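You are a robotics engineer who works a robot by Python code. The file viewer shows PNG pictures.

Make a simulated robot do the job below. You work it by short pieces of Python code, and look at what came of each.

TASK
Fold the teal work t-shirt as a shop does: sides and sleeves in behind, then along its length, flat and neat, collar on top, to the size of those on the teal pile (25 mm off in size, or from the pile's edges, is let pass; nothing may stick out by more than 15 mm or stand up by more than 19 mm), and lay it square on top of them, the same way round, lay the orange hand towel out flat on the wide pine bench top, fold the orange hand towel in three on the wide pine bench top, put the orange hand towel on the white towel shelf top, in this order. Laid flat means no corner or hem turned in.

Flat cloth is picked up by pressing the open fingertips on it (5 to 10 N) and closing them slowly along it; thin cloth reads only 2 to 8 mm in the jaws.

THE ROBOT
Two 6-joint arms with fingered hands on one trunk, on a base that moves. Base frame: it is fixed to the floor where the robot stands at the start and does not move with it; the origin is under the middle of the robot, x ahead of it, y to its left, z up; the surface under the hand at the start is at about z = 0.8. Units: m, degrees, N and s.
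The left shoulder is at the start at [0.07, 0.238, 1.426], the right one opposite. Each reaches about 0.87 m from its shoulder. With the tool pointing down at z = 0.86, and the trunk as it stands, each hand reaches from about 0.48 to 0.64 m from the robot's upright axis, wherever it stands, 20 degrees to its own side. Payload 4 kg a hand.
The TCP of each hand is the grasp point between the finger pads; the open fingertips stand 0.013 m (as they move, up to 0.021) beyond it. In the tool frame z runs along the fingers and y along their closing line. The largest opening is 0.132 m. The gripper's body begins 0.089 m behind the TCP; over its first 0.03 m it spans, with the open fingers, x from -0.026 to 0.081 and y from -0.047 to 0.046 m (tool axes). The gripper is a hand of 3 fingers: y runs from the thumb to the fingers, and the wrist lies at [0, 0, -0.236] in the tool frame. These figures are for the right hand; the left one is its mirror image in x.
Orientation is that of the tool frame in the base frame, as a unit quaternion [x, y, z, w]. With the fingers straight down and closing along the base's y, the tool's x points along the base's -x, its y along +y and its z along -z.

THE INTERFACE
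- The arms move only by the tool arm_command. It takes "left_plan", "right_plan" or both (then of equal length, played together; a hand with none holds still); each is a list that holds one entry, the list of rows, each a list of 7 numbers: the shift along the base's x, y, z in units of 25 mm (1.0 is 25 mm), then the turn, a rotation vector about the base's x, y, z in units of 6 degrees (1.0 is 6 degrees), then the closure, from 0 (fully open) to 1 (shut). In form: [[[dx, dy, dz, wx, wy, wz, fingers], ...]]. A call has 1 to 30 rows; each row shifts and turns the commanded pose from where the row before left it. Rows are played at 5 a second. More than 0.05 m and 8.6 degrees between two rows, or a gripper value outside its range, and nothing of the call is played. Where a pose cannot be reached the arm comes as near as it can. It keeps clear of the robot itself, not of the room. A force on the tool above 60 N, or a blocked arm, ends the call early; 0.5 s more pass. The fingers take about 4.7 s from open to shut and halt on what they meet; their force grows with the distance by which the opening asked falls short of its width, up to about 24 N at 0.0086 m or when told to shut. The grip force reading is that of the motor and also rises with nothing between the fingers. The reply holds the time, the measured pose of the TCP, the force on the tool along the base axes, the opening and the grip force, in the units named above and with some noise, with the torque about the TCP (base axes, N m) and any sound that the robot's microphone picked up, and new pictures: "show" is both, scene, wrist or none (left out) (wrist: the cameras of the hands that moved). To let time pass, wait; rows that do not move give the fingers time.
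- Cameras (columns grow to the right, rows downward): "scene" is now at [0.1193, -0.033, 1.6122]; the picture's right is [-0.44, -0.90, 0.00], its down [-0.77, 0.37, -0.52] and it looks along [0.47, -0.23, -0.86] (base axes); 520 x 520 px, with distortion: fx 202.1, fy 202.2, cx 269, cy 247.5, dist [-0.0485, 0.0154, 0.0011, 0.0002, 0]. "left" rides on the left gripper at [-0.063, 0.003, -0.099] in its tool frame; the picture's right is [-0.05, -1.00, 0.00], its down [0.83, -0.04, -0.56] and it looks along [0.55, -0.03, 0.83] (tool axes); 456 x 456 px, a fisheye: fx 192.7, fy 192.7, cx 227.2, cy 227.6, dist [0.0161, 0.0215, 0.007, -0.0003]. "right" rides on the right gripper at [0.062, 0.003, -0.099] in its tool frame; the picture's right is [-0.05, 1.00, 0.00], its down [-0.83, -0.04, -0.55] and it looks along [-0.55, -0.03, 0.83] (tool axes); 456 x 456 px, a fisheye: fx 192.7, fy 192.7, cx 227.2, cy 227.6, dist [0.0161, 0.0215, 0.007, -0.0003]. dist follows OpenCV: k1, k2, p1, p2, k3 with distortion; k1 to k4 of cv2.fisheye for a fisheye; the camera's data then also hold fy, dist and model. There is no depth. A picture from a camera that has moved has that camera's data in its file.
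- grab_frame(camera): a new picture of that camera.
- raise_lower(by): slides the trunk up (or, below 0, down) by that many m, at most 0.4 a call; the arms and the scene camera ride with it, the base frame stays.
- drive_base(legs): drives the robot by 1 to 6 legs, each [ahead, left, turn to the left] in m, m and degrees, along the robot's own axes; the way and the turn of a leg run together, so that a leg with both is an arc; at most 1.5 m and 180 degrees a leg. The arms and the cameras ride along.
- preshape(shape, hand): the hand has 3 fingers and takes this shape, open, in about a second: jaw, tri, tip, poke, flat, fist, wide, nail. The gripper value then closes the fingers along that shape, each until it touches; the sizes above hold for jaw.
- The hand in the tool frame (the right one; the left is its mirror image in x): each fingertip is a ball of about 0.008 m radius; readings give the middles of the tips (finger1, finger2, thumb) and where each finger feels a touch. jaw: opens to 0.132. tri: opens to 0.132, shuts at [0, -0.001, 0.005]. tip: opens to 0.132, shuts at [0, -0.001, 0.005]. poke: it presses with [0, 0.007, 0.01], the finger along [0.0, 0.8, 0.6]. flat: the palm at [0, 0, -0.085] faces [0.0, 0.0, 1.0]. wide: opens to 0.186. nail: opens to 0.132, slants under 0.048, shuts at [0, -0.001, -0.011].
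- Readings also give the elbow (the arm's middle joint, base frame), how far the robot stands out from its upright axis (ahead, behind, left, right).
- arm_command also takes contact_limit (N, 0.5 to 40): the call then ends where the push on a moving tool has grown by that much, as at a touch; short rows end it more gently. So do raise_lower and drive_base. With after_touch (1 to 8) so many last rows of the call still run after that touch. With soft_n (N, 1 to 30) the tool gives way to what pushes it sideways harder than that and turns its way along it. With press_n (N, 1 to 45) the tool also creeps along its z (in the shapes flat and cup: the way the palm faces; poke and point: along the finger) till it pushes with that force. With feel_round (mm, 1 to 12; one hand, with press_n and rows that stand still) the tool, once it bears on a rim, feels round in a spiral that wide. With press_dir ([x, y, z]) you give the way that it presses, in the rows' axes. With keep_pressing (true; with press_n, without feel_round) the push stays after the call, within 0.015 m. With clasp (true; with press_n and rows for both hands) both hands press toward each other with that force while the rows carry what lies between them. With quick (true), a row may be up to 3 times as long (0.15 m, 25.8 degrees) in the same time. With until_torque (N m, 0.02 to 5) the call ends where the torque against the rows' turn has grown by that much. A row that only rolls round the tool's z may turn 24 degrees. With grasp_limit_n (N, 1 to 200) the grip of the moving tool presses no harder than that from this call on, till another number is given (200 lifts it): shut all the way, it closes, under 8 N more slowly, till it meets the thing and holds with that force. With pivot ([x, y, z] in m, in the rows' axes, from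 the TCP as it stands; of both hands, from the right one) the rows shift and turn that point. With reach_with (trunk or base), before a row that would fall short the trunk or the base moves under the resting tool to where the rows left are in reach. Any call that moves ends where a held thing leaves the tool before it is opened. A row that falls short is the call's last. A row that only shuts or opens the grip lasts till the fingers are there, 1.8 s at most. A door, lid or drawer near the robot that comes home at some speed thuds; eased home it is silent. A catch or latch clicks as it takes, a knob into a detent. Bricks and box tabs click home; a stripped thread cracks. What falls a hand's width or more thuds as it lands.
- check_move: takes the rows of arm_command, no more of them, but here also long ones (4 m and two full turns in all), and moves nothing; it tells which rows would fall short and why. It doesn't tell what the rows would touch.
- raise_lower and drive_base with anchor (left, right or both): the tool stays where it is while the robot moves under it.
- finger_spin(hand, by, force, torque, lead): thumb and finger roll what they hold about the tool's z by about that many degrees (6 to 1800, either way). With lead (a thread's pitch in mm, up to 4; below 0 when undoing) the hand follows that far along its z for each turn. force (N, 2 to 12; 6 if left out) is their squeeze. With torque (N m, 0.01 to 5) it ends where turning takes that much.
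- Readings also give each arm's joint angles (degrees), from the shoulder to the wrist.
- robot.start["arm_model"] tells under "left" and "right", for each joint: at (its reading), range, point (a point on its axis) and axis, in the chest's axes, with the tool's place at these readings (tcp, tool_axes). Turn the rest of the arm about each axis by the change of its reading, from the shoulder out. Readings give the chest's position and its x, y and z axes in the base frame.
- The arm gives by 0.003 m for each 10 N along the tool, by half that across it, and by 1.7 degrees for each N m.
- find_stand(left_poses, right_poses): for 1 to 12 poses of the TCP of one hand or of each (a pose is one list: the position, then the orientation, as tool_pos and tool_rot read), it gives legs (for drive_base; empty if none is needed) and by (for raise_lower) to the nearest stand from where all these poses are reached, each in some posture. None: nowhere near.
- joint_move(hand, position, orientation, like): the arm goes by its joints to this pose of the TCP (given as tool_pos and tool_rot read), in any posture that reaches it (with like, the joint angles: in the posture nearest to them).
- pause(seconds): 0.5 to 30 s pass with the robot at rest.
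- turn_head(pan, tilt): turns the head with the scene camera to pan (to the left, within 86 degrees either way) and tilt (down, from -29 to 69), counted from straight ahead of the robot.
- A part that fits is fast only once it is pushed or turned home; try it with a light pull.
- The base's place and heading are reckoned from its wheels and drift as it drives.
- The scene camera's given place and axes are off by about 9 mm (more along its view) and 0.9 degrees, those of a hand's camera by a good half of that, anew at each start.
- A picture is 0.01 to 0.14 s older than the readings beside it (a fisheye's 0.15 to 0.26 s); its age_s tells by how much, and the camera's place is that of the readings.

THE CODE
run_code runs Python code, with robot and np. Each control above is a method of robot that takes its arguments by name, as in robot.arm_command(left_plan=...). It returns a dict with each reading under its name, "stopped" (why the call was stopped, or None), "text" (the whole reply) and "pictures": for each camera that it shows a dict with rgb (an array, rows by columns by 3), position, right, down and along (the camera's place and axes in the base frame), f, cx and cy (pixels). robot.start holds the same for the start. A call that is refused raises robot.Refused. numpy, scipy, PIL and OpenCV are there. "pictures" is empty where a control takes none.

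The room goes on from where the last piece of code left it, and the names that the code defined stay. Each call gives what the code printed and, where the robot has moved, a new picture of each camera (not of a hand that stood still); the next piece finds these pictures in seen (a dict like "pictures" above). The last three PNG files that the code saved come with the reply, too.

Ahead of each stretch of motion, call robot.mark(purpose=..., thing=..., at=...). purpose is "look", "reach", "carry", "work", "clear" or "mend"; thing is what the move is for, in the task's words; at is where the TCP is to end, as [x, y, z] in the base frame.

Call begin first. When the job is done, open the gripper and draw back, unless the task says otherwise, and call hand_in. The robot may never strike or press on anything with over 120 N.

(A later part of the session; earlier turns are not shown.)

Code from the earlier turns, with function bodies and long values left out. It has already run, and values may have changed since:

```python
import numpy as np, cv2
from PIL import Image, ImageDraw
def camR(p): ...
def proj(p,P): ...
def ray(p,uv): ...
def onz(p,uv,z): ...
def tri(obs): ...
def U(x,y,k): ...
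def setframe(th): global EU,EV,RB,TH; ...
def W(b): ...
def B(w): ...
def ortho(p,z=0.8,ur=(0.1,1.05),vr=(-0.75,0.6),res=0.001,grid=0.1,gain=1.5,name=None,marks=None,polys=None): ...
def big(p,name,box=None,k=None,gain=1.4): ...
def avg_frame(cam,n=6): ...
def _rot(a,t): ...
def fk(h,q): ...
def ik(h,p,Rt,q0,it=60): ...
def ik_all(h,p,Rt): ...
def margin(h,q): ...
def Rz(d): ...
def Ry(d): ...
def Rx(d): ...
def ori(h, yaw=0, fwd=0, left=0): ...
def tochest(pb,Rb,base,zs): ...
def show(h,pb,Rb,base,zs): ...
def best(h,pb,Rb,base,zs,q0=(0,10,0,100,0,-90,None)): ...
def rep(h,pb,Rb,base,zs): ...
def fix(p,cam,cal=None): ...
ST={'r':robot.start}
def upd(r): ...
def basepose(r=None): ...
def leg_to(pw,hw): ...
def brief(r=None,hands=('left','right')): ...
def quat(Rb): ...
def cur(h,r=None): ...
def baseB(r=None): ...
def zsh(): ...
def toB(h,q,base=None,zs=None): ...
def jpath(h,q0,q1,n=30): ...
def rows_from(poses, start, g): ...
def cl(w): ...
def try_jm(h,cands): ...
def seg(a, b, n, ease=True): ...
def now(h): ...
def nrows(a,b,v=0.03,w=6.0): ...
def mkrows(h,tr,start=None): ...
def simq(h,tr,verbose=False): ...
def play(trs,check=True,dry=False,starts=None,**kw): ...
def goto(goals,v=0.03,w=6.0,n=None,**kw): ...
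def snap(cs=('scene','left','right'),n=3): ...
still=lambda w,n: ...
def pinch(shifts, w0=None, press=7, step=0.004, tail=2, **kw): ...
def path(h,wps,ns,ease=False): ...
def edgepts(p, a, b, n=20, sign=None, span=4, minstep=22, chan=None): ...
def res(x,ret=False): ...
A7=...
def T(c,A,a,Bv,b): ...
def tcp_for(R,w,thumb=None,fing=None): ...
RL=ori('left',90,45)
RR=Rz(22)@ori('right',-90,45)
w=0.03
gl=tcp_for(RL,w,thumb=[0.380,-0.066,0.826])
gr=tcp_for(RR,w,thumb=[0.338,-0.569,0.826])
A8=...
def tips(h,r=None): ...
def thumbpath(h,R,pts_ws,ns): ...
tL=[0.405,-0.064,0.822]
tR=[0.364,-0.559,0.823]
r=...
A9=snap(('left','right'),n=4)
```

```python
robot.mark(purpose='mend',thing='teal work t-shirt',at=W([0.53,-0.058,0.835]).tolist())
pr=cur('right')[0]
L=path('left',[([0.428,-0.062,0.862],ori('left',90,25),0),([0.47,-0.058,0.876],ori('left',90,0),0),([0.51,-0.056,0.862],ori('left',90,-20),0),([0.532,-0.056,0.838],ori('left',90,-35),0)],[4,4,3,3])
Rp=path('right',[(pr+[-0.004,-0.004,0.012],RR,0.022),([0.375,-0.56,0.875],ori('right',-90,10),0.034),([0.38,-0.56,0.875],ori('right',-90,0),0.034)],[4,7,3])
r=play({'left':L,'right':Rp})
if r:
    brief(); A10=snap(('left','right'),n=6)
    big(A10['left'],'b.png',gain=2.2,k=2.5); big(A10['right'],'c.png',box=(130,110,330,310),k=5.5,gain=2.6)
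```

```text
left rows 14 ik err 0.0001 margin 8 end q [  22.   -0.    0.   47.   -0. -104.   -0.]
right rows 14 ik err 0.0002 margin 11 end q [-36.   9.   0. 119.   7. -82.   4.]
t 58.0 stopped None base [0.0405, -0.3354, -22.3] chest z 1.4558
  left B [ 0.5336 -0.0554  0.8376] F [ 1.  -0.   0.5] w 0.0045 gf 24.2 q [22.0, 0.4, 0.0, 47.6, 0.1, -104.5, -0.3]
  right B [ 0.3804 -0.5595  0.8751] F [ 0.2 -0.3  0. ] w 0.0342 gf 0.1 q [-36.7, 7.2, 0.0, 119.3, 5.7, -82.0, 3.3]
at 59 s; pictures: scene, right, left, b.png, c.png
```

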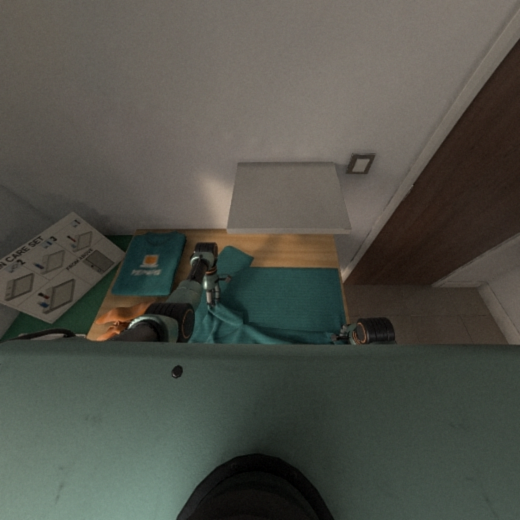

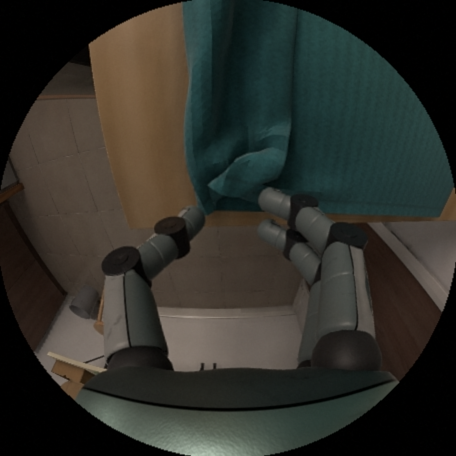

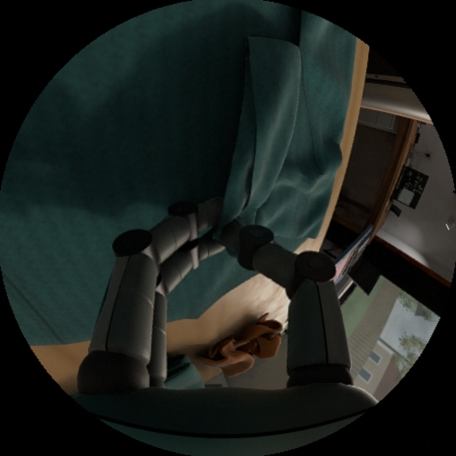

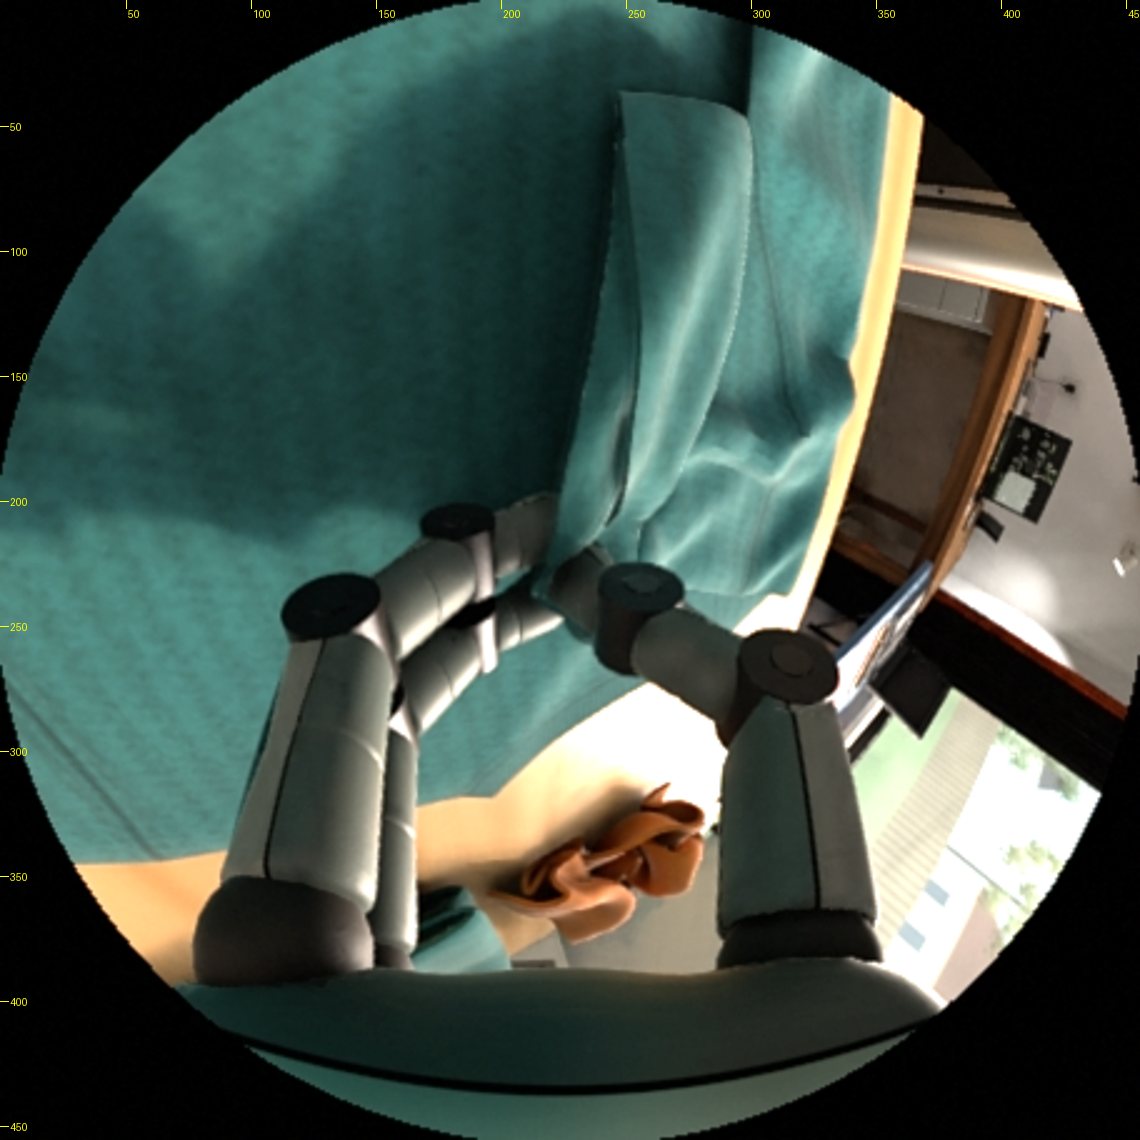

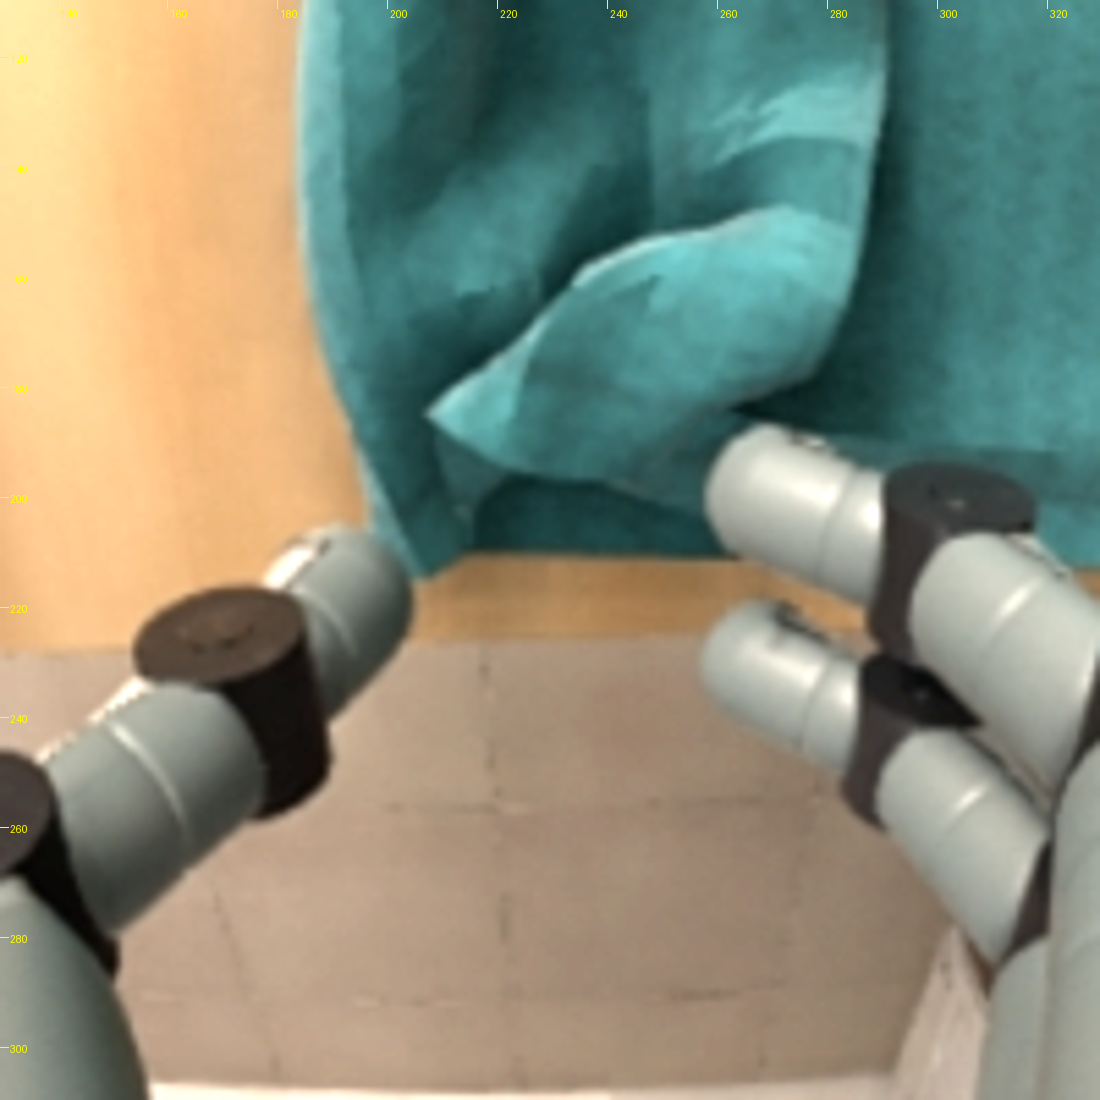

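```python
ortho(fix(A10['right'],'right'),z=0.808,ur=(0.26,0.56),vr=(-0.65,-0.3),res=0.0003,grid=0.02,name='a.png',gain=2.4)
ortho(fix(A10['left'],'left'),z=0.808,ur=(0.26,0.62),vr=(-0.3,0.15),res=0.0004,grid=0.02,name='b.png',gain=2.2)
```

```text
at 59 s; pictures: a.png, b.png
```

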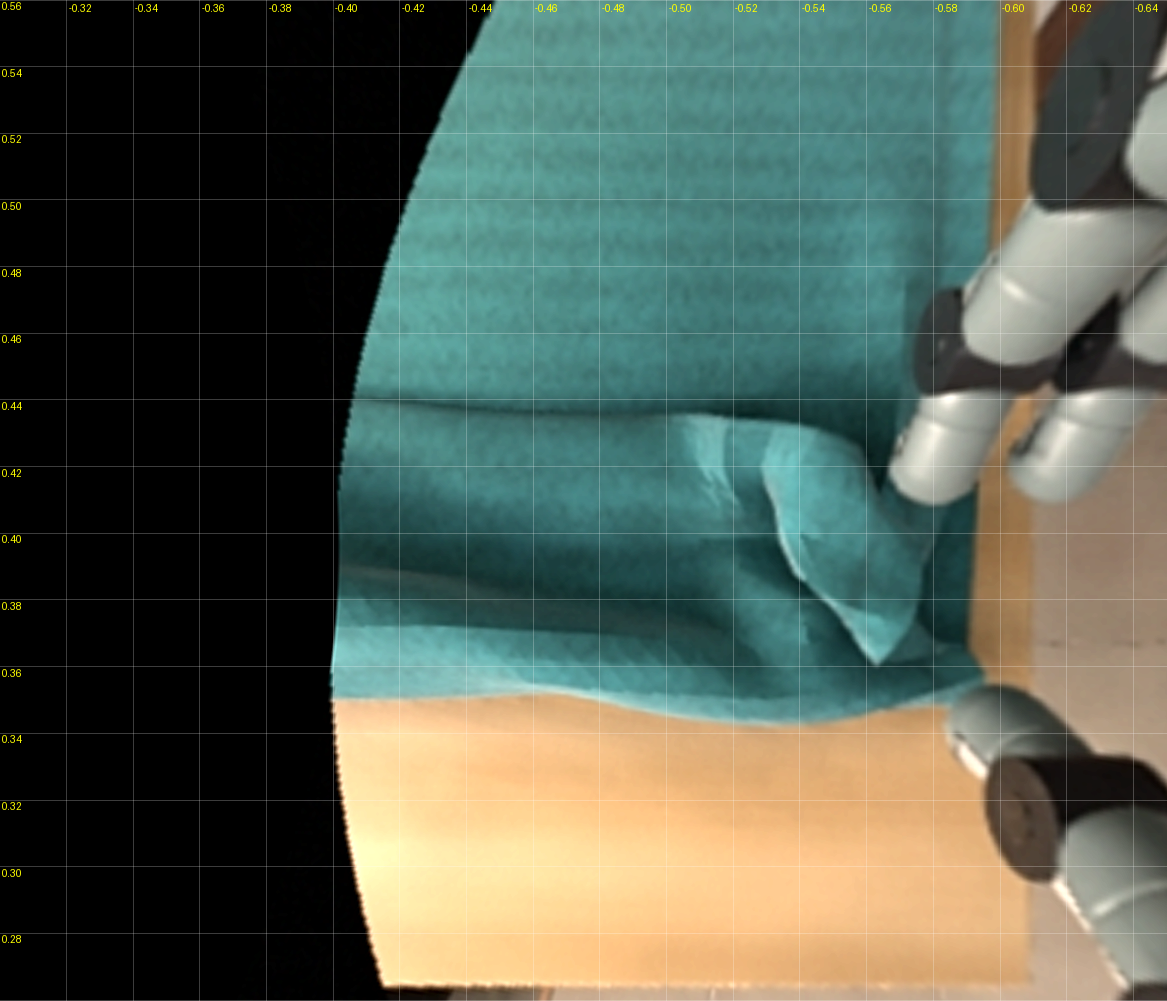

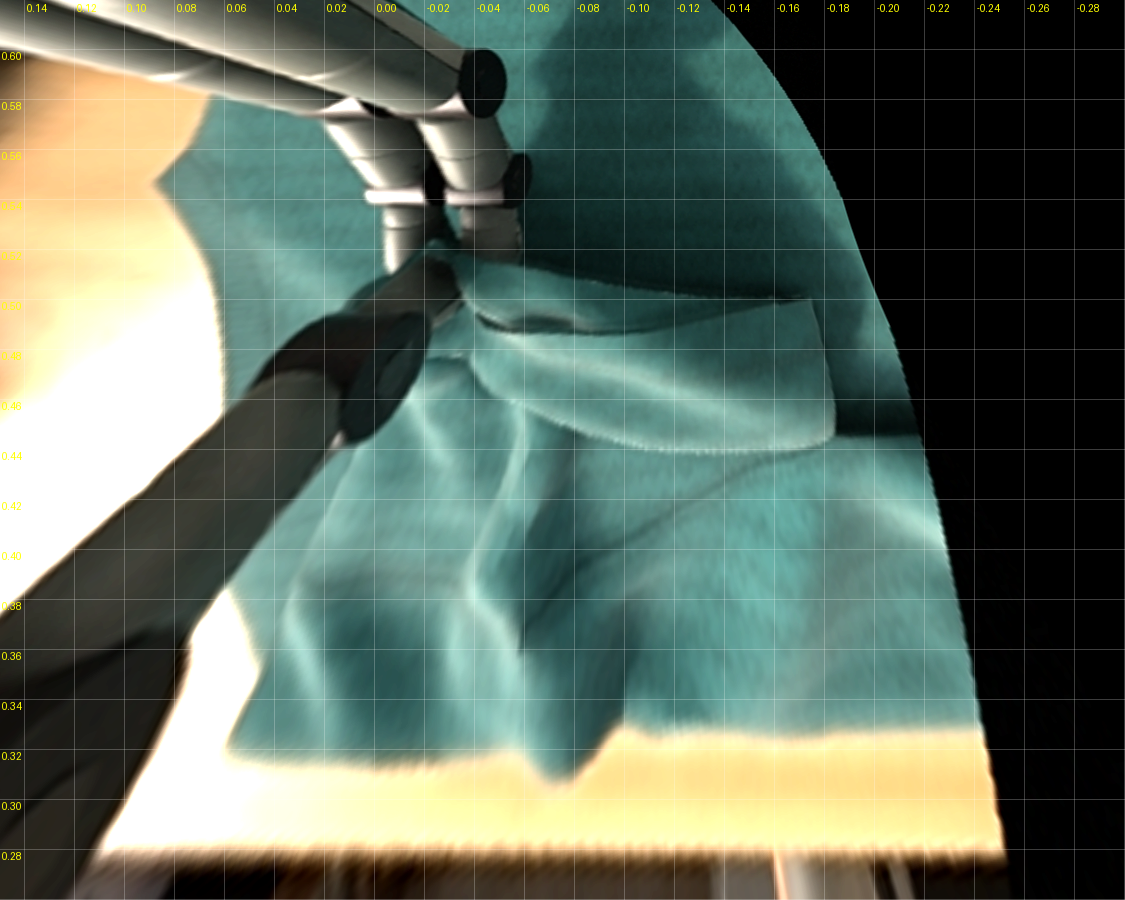

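```python
robot.mark(purpose='mend',thing='teal work t-shirt',at=W([0.40,-0.607,0.822]).tolist())
Rv=ori('right',-90,0)
Rp=path('right',[([0.398,-0.49,0.855],Rv,0.024),([0.40,-0.478,0.8225],Rv,0.024),([0.40,-0.607,0.8215],Rv,0.024),([0.40,-0.60,0.86],Rv,0.024),([0.40,-0.57,0.875],Rv,0.024)],[4,3,11,2,2])
L=path('left',[([0.545,-0.054,0.829],ori('left',90,-35),0),([0.545,-0.054,0.829],ori('left',90,-35),0)],[5,17])
r=play({'left':L,'right':Rp})
if r:
    brief(); A11=snap(('left','right'),n=6)
    ortho(fix(A11['right'],'right'),z=0.808,ur=(0.26,0.56),vr=(-0.65,-0.3),res=0.0003,grid=0.02,name='a.png',gain=2.4)
    big(A11['left'],'b.png',gain=2.2,k=2.5)
```

```text
left rows 22 ik err 0.0002 margin 12 end q [ 28.   0.   0.  36.  -0. -99.  -0.]
right rows 22 ik err 0.0 margin 12 end q [-33.  11.   0. 117.   9. -84.   5.]
right hand would fall short: row 4, 5, 6, 7 (row 4: the arm would meet the robot's body; short by 0.012 m and 0.0 degrees; another posture of the arm reaches the last pose; with reach_with the robot looks for a place from which the rows are in reach)
left fingertips at the last pose, as now bent (base frame): [[0.48, -0.27, 0.824], [0.489, -0.248, 0.822], [0.48, -0.257, 0.831]]
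right fingertips at the last pose, as now bent (base frame): [[0.178, -0.678, 0.87], [0.169, -0.7, 0.87], [0.127, -0.67, 0.871]]
at 59 s; pictures: scene
```

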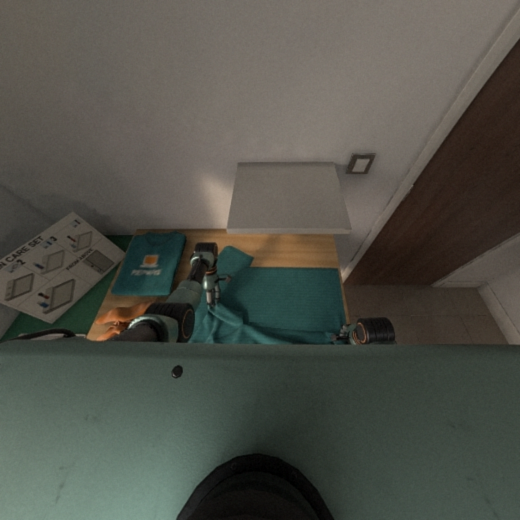

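```python
Rv=ori('right',-90,0,8)
Rp=path('right',[([0.398,-0.495,0.855],Rv,0.024),([0.40,-0.482,0.823],Rv,0.024),([0.40,-0.607,0.822],Rv,0.024),([0.40,-0.60,0.86],Rv,0.024),([0.40,-0.57,0.875],ori('right',-90,0,0),0.024)],[4,3,11,2,2])
r=play({'left':L,'right':Rp})
if r:
    brief(); A11=snap(('left','right'),n=6)
    ortho(fix(A11['right'],'right'),z=0.808,ur=(0.26,0.56),vr=(-0.65,-0.3),res=0.0003,grid=0.02,name='a.png',gain=2.4)
    big(A11['left'],'b.png',gain=2.2,k=2.5)
```

```text
left rows 22 ik err 0.0002 margin 12 end q [ 28.   0.   0.  36.  -0. -99.  -0.]
right rows 22 ik err 0.0001 margin 20 end q [-33.  11.   0. 117.   9. -84.   5.]
t 64.1 stopped None base [0.0405, -0.3354, -22.3] chest z 1.4558
  left B [ 0.545  -0.0538  0.8287] F [ 1.  -0.1  0.5] w 0.0045 gf 24.5 q [26.4, 0.5, 0.0, 38.9, 0.1, -100.2, -0.5]
  right B [ 0.401  -0.5707  0.8745] F [ 0.4 -0.4 -0.2] w 0.025 gf 0.2 q [-32.7, 10.2, 0.0, 116.9, 8.6, -84.1, 4.8]
at 64 s; pictures: scene, right, left, a.png, b.png
```

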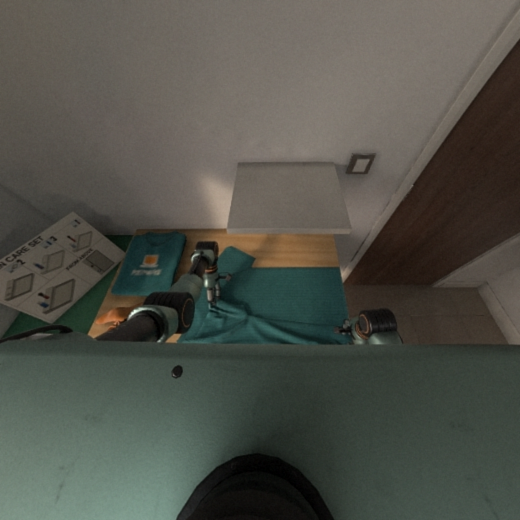

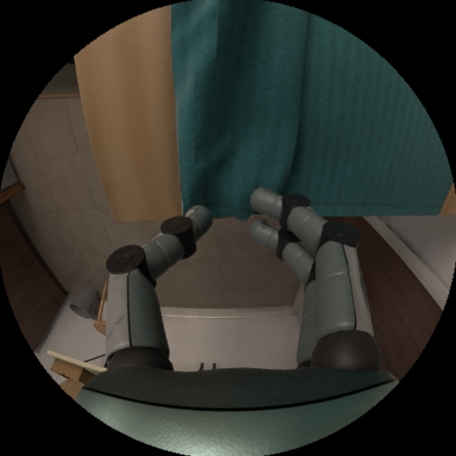

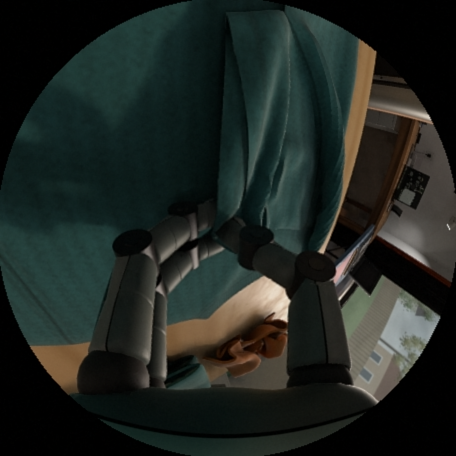

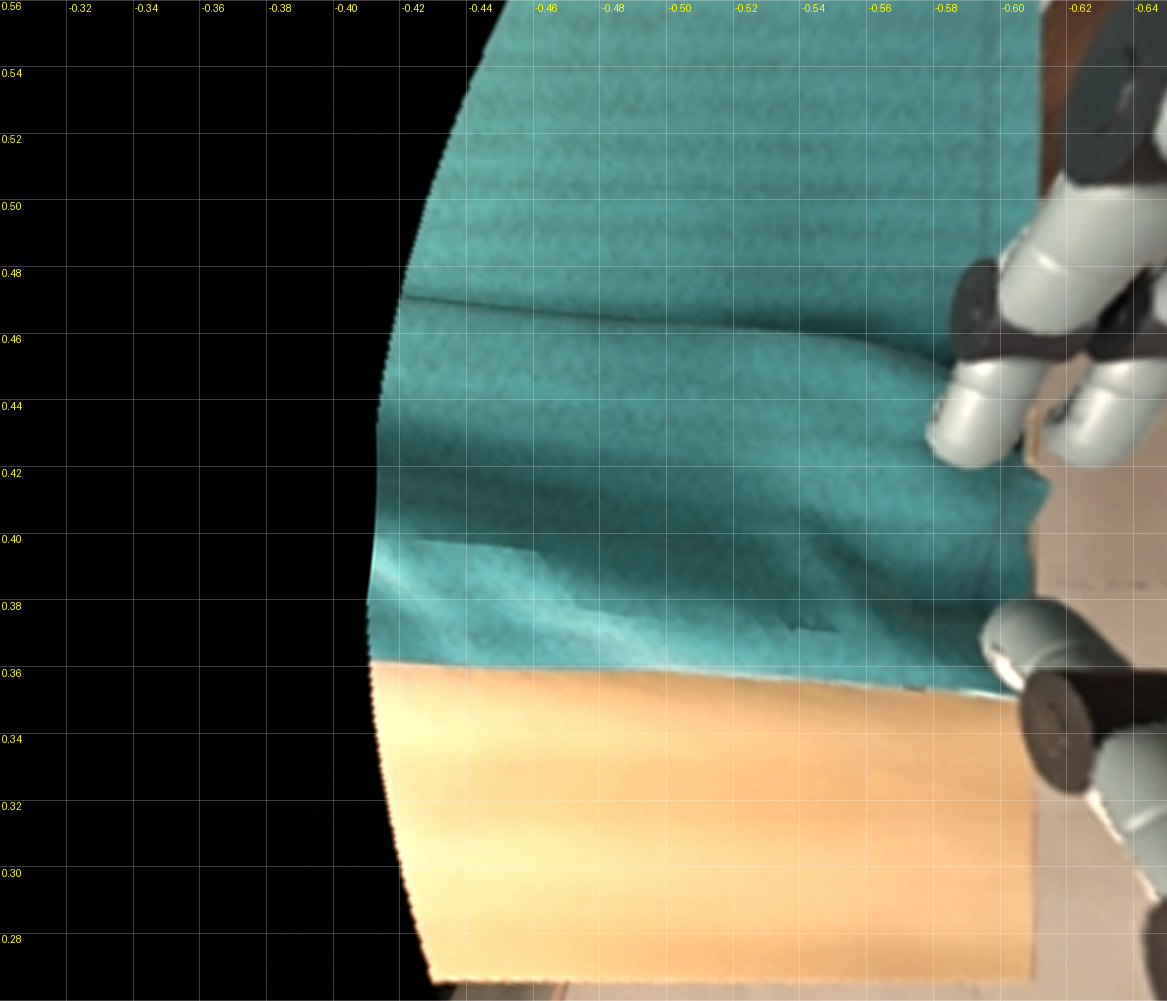

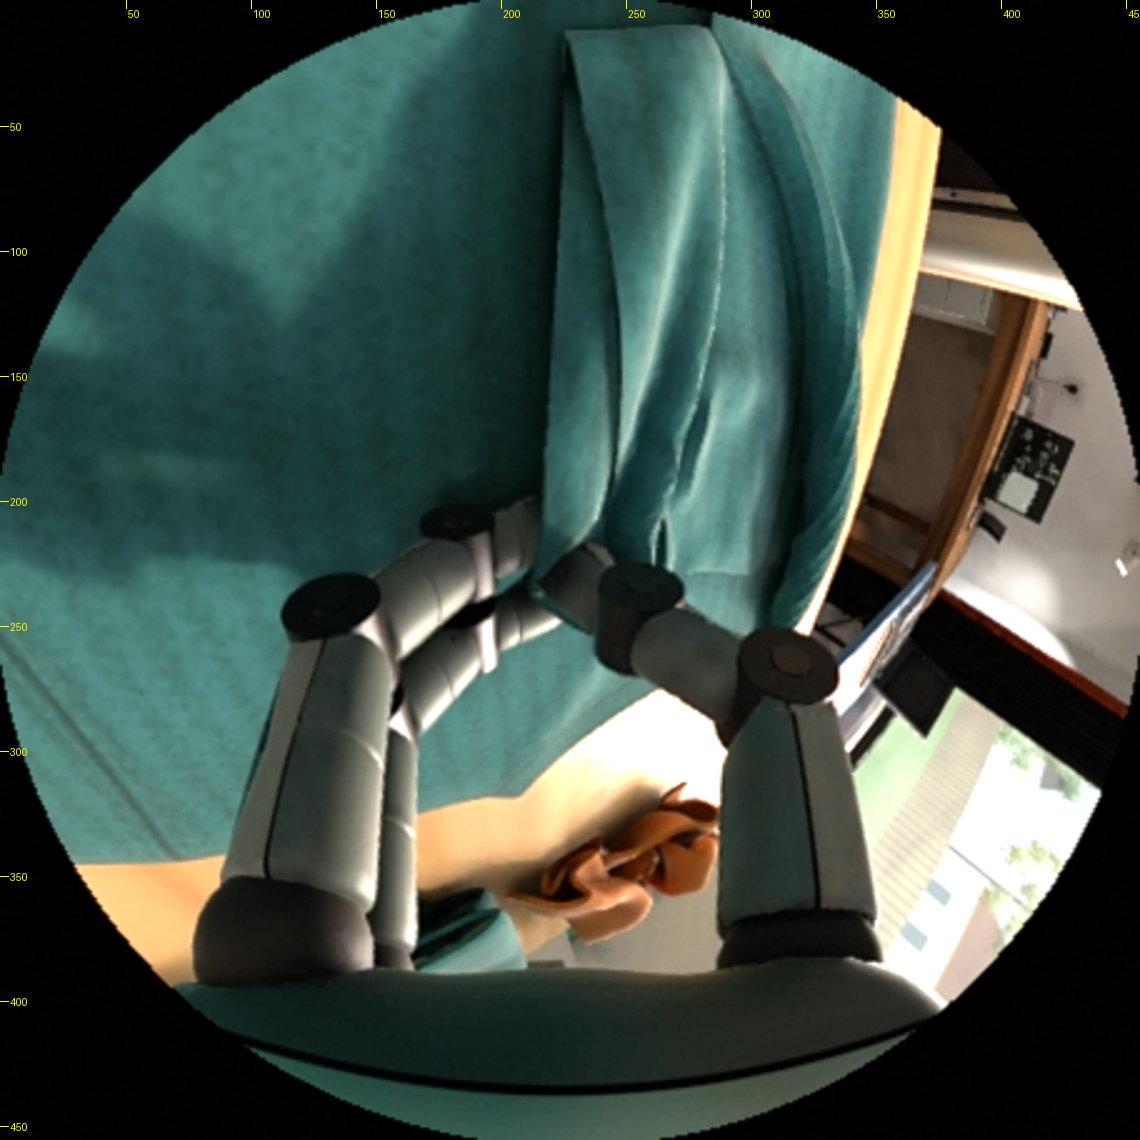

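```python
robot.mark(purpose='clear',thing='teal work t-shirt',at=W([0.60,-0.06,0.93]).tolist())
L=path('left',[([0.549,-0.054,0.833],ori('left',90,-33),0.016),([0.578,-0.054,0.848],ori('left',90,-25),0.026),([0.585,-0.05,0.93],ori('left',90,0),0.034)],[3,3,5])
Rp=seg(now('right'),([0.53,-0.57,0.915],ori('right',-90,0),0.034),11)
r=play({'left':L,'right':Rp})
if r:
    brief(); A12=snap(n=6)
    ortho(fix(A12['right'],'right'),z=0.806,ur=(0.26,0.86),vr=(-0.65,-0.25),res=0.0005,grid=0.02,name='a.png',gain=2.4)
    ortho(fix(A12['left'],'left'),z=0.806,ur=(0.26,0.86),vr=(-0.4,0.15),res=0.0005,grid=0.02,name='b.png',gain=2.2)
    ortho(fix(A12['scene'],'scene'),z=0.805,name='c.png',ur=(0.3,0.98),vr=(-0.68,0.2),res=0.0008,grid=0.05)
```

```text
left rows 11 ik err 0.0001 margin 12 end q [   1.    1.    0.  100.    1. -101.   -0.]
right rows 11 ik err 0.0002 margin 17 end q [ -9.   9.   0. 107.   9. -98.   3.]
t 66.8 stopped None base [0.0405, -0.3354, -22.3] chest z 1.4558
  left B [ 0.5841 -0.0505  0.9313] F [-0.4 -0.1 -0.2] w 0.0336 gf 0.1 q [0.4, 2.0, 0.0, 100.9, 2.4, -101.2, 0.5]
  right B [ 0.5291 -0.5697  0.9156] F [ 0.1 -0.2  0. ] w 0.0336 gf 0.1 q [-9.6, 8.0, 0.0, 107.7, 8.1, -98.2, 2.7]
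at 67 s; pictures: scene, right, left, a.png, b.png, c.png
```

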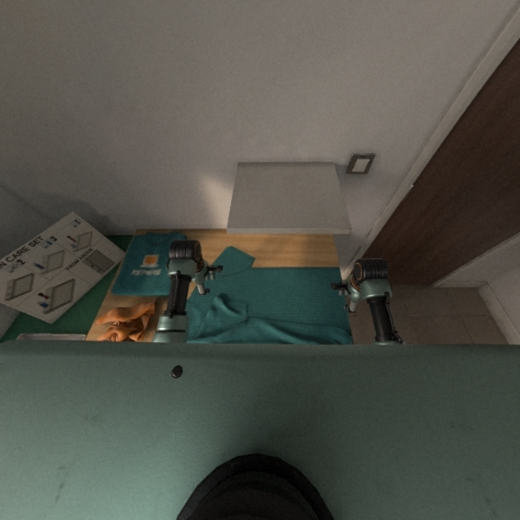

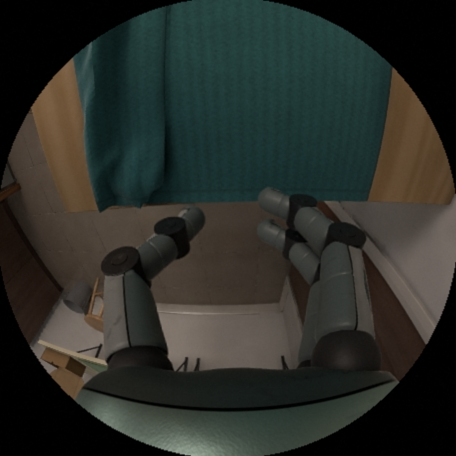

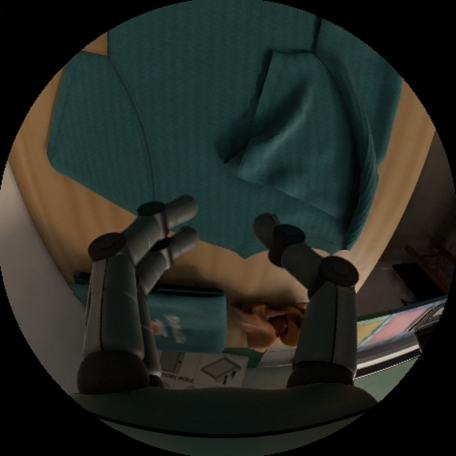

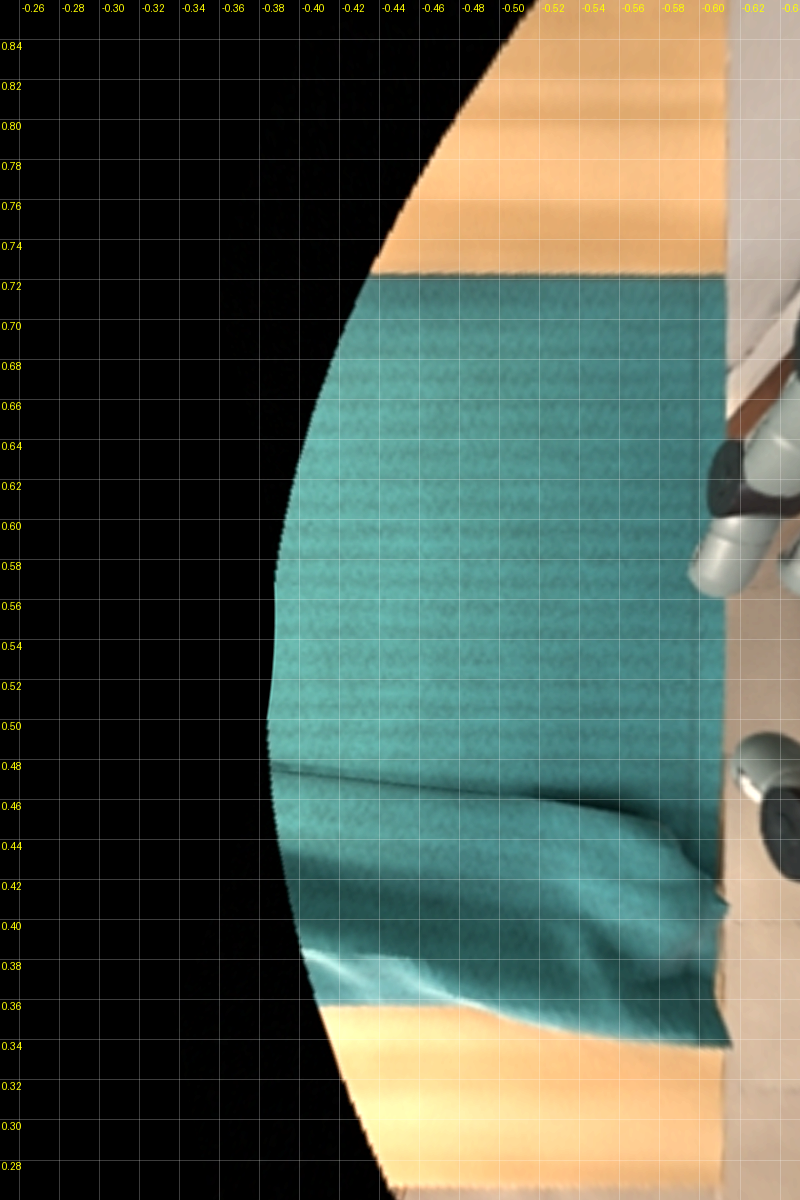

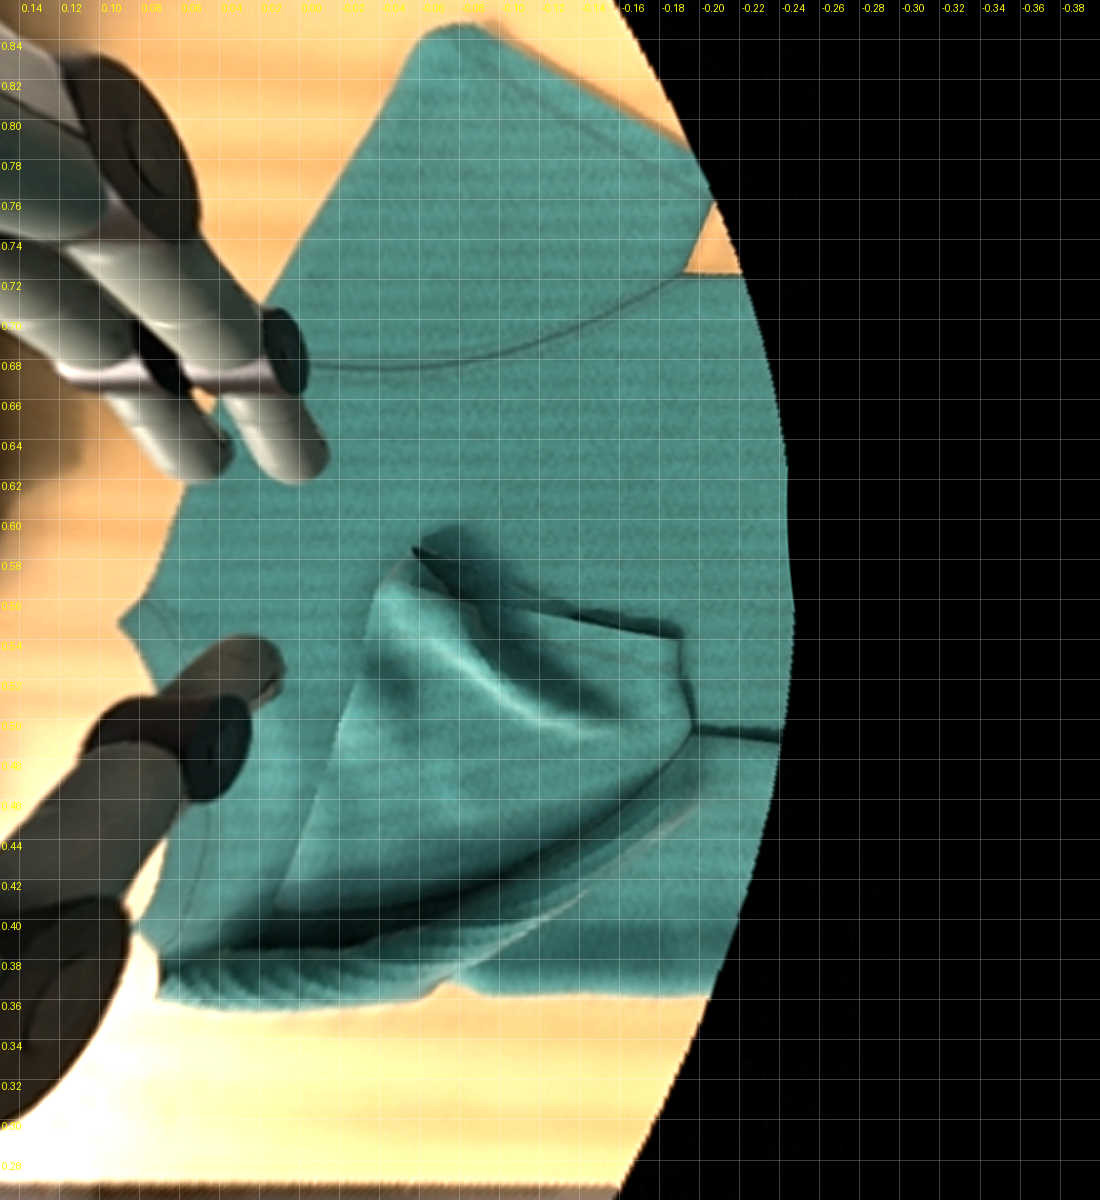

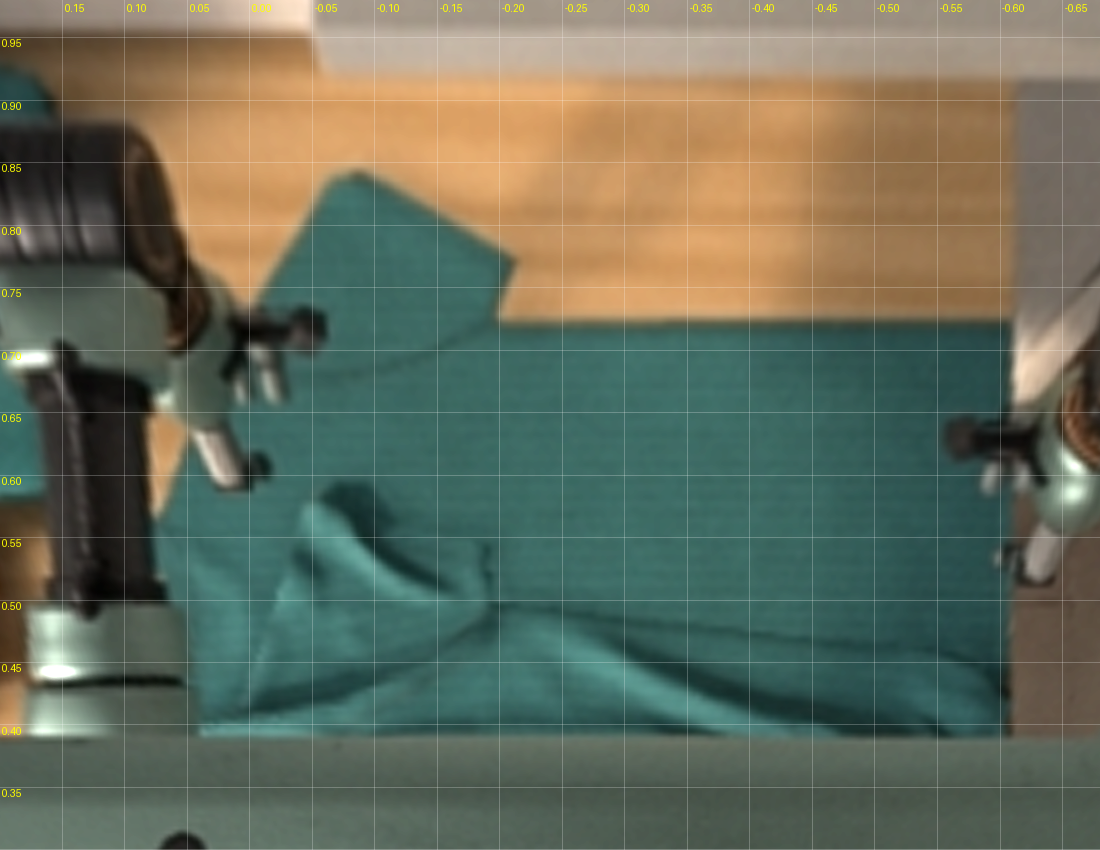

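```python
robot.mark(purpose='mend',thing='teal work t-shirt',at=W([0.335,-0.15,0.823]).tolist())
r=upd(robot.drive_base(legs=[[0,-0.10,0]])); brief(); print(baseB())
RLs=ori('left',0,0); RRs=ori('right',-90,0)
L=path('left',[([0.475,-0.155,0.875],RLs,0.10),([0.468,-0.155,0.8235],RLs,0.10)],[14,4],ease=True)
Rp=path('right',[([0.555,-0.568,0.86],RRs,0.11),([0.555,-0.568,0.8172],RRs,0.11)],[14,4],ease=True)
L2=seg(L[-1],([0.338,-0.155,0.8235],RLs,0.10),10,False); L2+=seg(L2[-1],([0.345,-0.155,0.865],RLs,0.10),3,False); L2+=seg(L2[-1],([0.42,-0.13,0.89],RLs,0.10),4,False)
print(play({'left':L+L2,'right':Rp+[Rp[-1]]*len(L2)},dry=True))
```

```text
t 68.5 stopped None base [-0.0018, -0.4303, -22.6] chest z 1.4558
  left B [ 0.5844 -0.1515  0.931 ] F [-0.3 -0.2  0.3] w 0.0336 gf 0.0 q [0.4, 2.0, 0.0, 100.8, 2.3, -101.3, 0.5]
  right B [ 0.5288 -0.6709  0.9154] F [ 0.3 -0.1 -0.3] w 0.0336 gf 0.2 q [-9.6, 8.1, 0.0, 107.8, 8.2, -98.2, 2.7]
(np.float64(0.16300569778817783), np.float64(-0.39823419301786384), np.float64(-0.10000000000000142))
left rows 35 ik err 0.0002 margin 14 end q [-29.   9.   0. 118.   8. -89. -86.]
right rows 35 ik err 0.0002 margin 12 end q [ -2. -10.   0.  81. -10. -80.   1.]
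right hand would fall short: row 13, 14 (row 13: the arm would meet the robot's body; short by 0.006 m and 0.0 degrees; another posture of the arm reaches the last pose; with reach_with the robot looks for a place from which the rows are in reach)
left fingertips at the last pose, as now bent (base frame): [[0.237, -0.292, 0.845], [0.259, -0.301, 0.846], [0.267, -0.25, 0.847]]
right fingertips at the last pose, as now bent (base frame): [[0.323, -0.735, 0.812], [0.314, -0.757, 0.813], [0.271, -0.726, 0.813]]
None
at 69 s; pictures: scene, right, left
```

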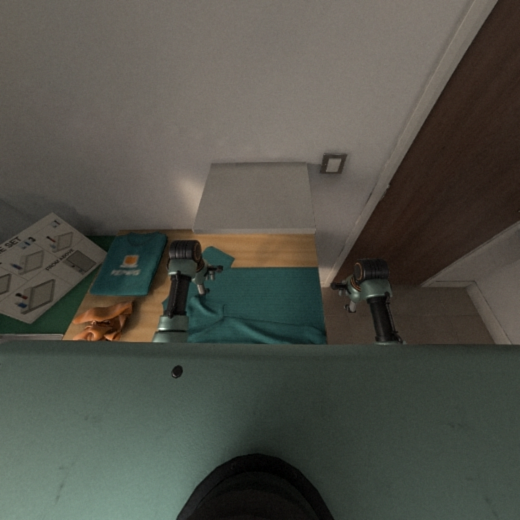

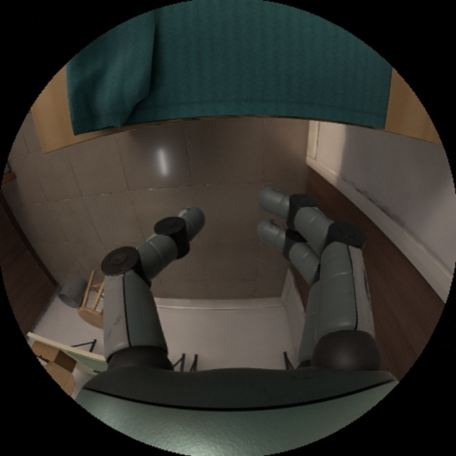

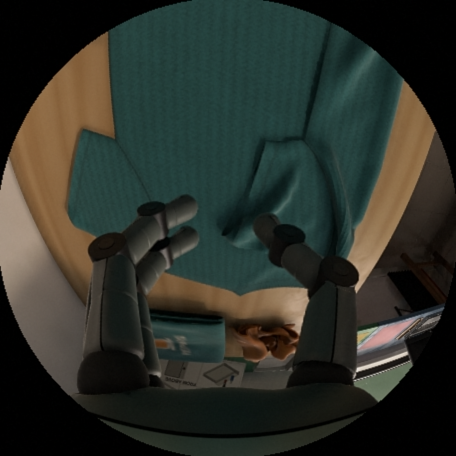

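```python
lib11=r'''
import matplotlib; matplotlib.use('Agg')
'''
lib11=r'''
from scipy.ndimage import gaussian_filter, median_filter
def orthoarr(p,z,ur,vr,res):
    us=np.arange(ur[1],ur[0],-res); vs=np.arange(vr[1],vr[0],-res)
    V,Uu=np.meshgrid(vs,us); uv=proj(p,W(np.stack([Uu,V,np.full_like(V,z)],-1))).astype(np.float32)
    im=cv2.remap(p['rgb'].astype(np.float32),uv[...,0],uv[...,1],cv2.INTER_CUBIC)
    return im
def sweep(ps,ur,vr,zs,res=0.001,s1=3,s2=5,name='a.png',zr=None,k=3):
    C=[];I=[]
    for z in zs:
        ims=[orthoarr(p,z,ur,vr,res) for p in ps]; I.append(ims[0]); fs=[]; oks=[]
        for im in ims:
            g=np.log(np.maximum(im.sum(-1),0)+20); f=gaussian_filter(g,0.6)-gaussian_filter(g,s1); fs.append(f/np.sqrt(gaussian_filter(f*f,s2)+1e-5)); oks.append(im.sum(-1)>25)
        c=0;n=0
        for i in range(len(ps)):
            for j in range(i):
                ok=oks[i]&oks[j]; c=c+gaussian_filter(fs[i]*fs[j]*ok,s2); n=n+gaussian_filter(ok.astype(float),s2)
        C.append(c/np.maximum(n,1))
    C=np.array(C); i=C.argmax(0); H=np.array(zs)[i]; conf=C.max(0); H=median_filter(H,5)
    zr=zr or (zs[0],zs[-1])
    col=cv2.applyColorMap((np.clip((H-zr[0])/(zr[1]-zr[0]),0,1)*255).astype(np.uint8),cv2.COLORMAP_TURBO)[...,::-1].astype(float)
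    col*=np.clip((conf[...,None]-0.15)/0.25,0.1,1)
    im=Image.fromarray(col.astype(np.uint8)).resize((H.shape[1]*k,H.shape[0]*k),0); d=ImageDraw.Draw(im,'RGBA')
    for u in np.arange(np.ceil(ur[0]/.04)*.04,ur[1],.04):
        y=(ur[1]-u)/res*k; d.text((2,y-5),f'{u:.2f}',fill=(255,255,255,255))
        for v in np.arange(np.ceil(vr[0]/.04)*.04,vr[1],.04):
            a,b=int((ur[1]-u)/res),int((vr[1]-v)/res)
            if 0<=a<H.shape[0] and 0<=b<H.shape[1] and conf[a,b]>0.3: d.text((b*k-5,a*k-5),f'{(H[a,b]-0.8)*1000:.0f}',fill=(255,255,255,255))
    for v in np.arange(np.ceil(vr[0]/.04)*.04,vr[1],.04): d.text(((vr[1]-v)/res*k-10,2),f'{v:.2f}',fill=(255,255,255,255))
    im.save(name); return H,conf
'''
open('lib11.py','w').write(lib11); exec(lib11)
A13=snap(('left','right'),n=8)
H,cf=sweep([fix(A12['left'],'left'),fix(A13['left'],'left')],(0.3,0.88),(-0.26,0.12),np.arange(0.79,0.85,0.001),k=2)
```

```text
at 69 s; pictures: a.png
```

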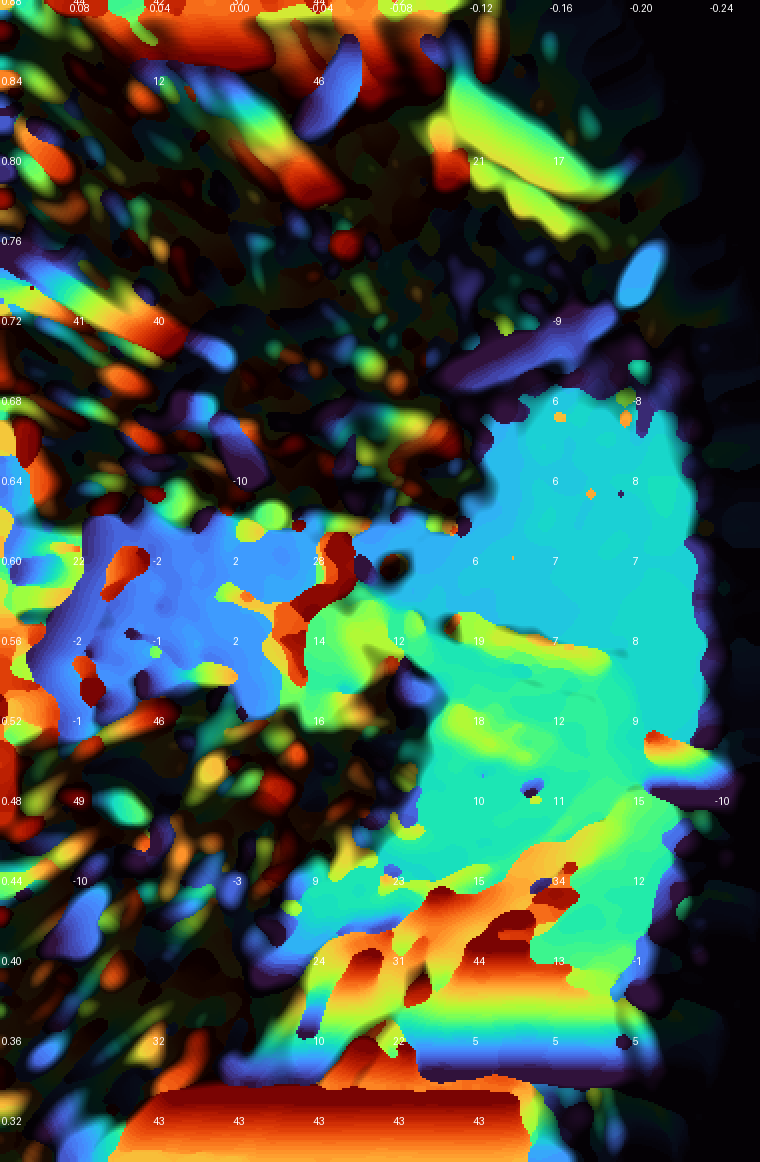

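```python
RRs=ori('right',-90,0,8)
L=path('left',[([0.51,-0.157,0.875],RLs,0.10),([0.505,-0.157,0.8225],RLs,0.10)],[15,4],ease=True)
Rp=path('right',[([0.555,-0.57,0.86],RRs,0.11),([0.555,-0.57,0.8185],RRs,0.11)],[15,4],ease=True)
L2=seg(L[-1],([0.342,-0.157,0.8225],RLs,0.10),11,False); L2+=seg(L2[-1],([0.345,-0.157,0.86],RLs,0.10),3,False); L2+=seg(L2[-1],([0.43,-0.12,0.90],RLs,0.10),4,False)
r=play({'left':L+L2,'right':Rp+[Rp[-1]]*len(L2)})
if r:
    brief(); A14=snap(n=6)
    ortho(fix(A14['left'],'left'),z=0.808,ur=(0.26,0.66),vr=(-0.45,0.15),res=0.0005,grid=0.02,name='b.png',gain=2.2)
    ortho(fix(A14['scene'],'scene'),z=0.805,name='c.png',ur=(0.3,0.98),vr=(-0.68,0.2),res=0.0008,grid=0.05)
```

```text
left rows 37 ik err 0.0002 margin 14 end q [-27.  12.   0. 118.  10. -90. -84.]
right rows 37 ik err 0.0002 margin 17 end q [ -2.  -5.   0.  82.   3. -80.  -1.]
t 77.5 stopped None base [-0.0017, -0.4301, -22.6] chest z 1.4558
  left B [ 0.4305 -0.1195  0.8992] F [-0.1 -0.1 -0.1] w 0.0995 gf 0.1 q [-28.0, 11.5, 0.0, 118.7, 10.1, -90.1, -84.5]
  right B [ 0.5546 -0.5685  0.819 ] F [ 0.4 -0.6 -0.6] w 0.1101 gf 0.1 q [-3.1, -5.0, 0.0, 83.6, 2.9, -80.5, -0.6]
at 78 s; pictures: scene, right, left, b.png, c.png
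```

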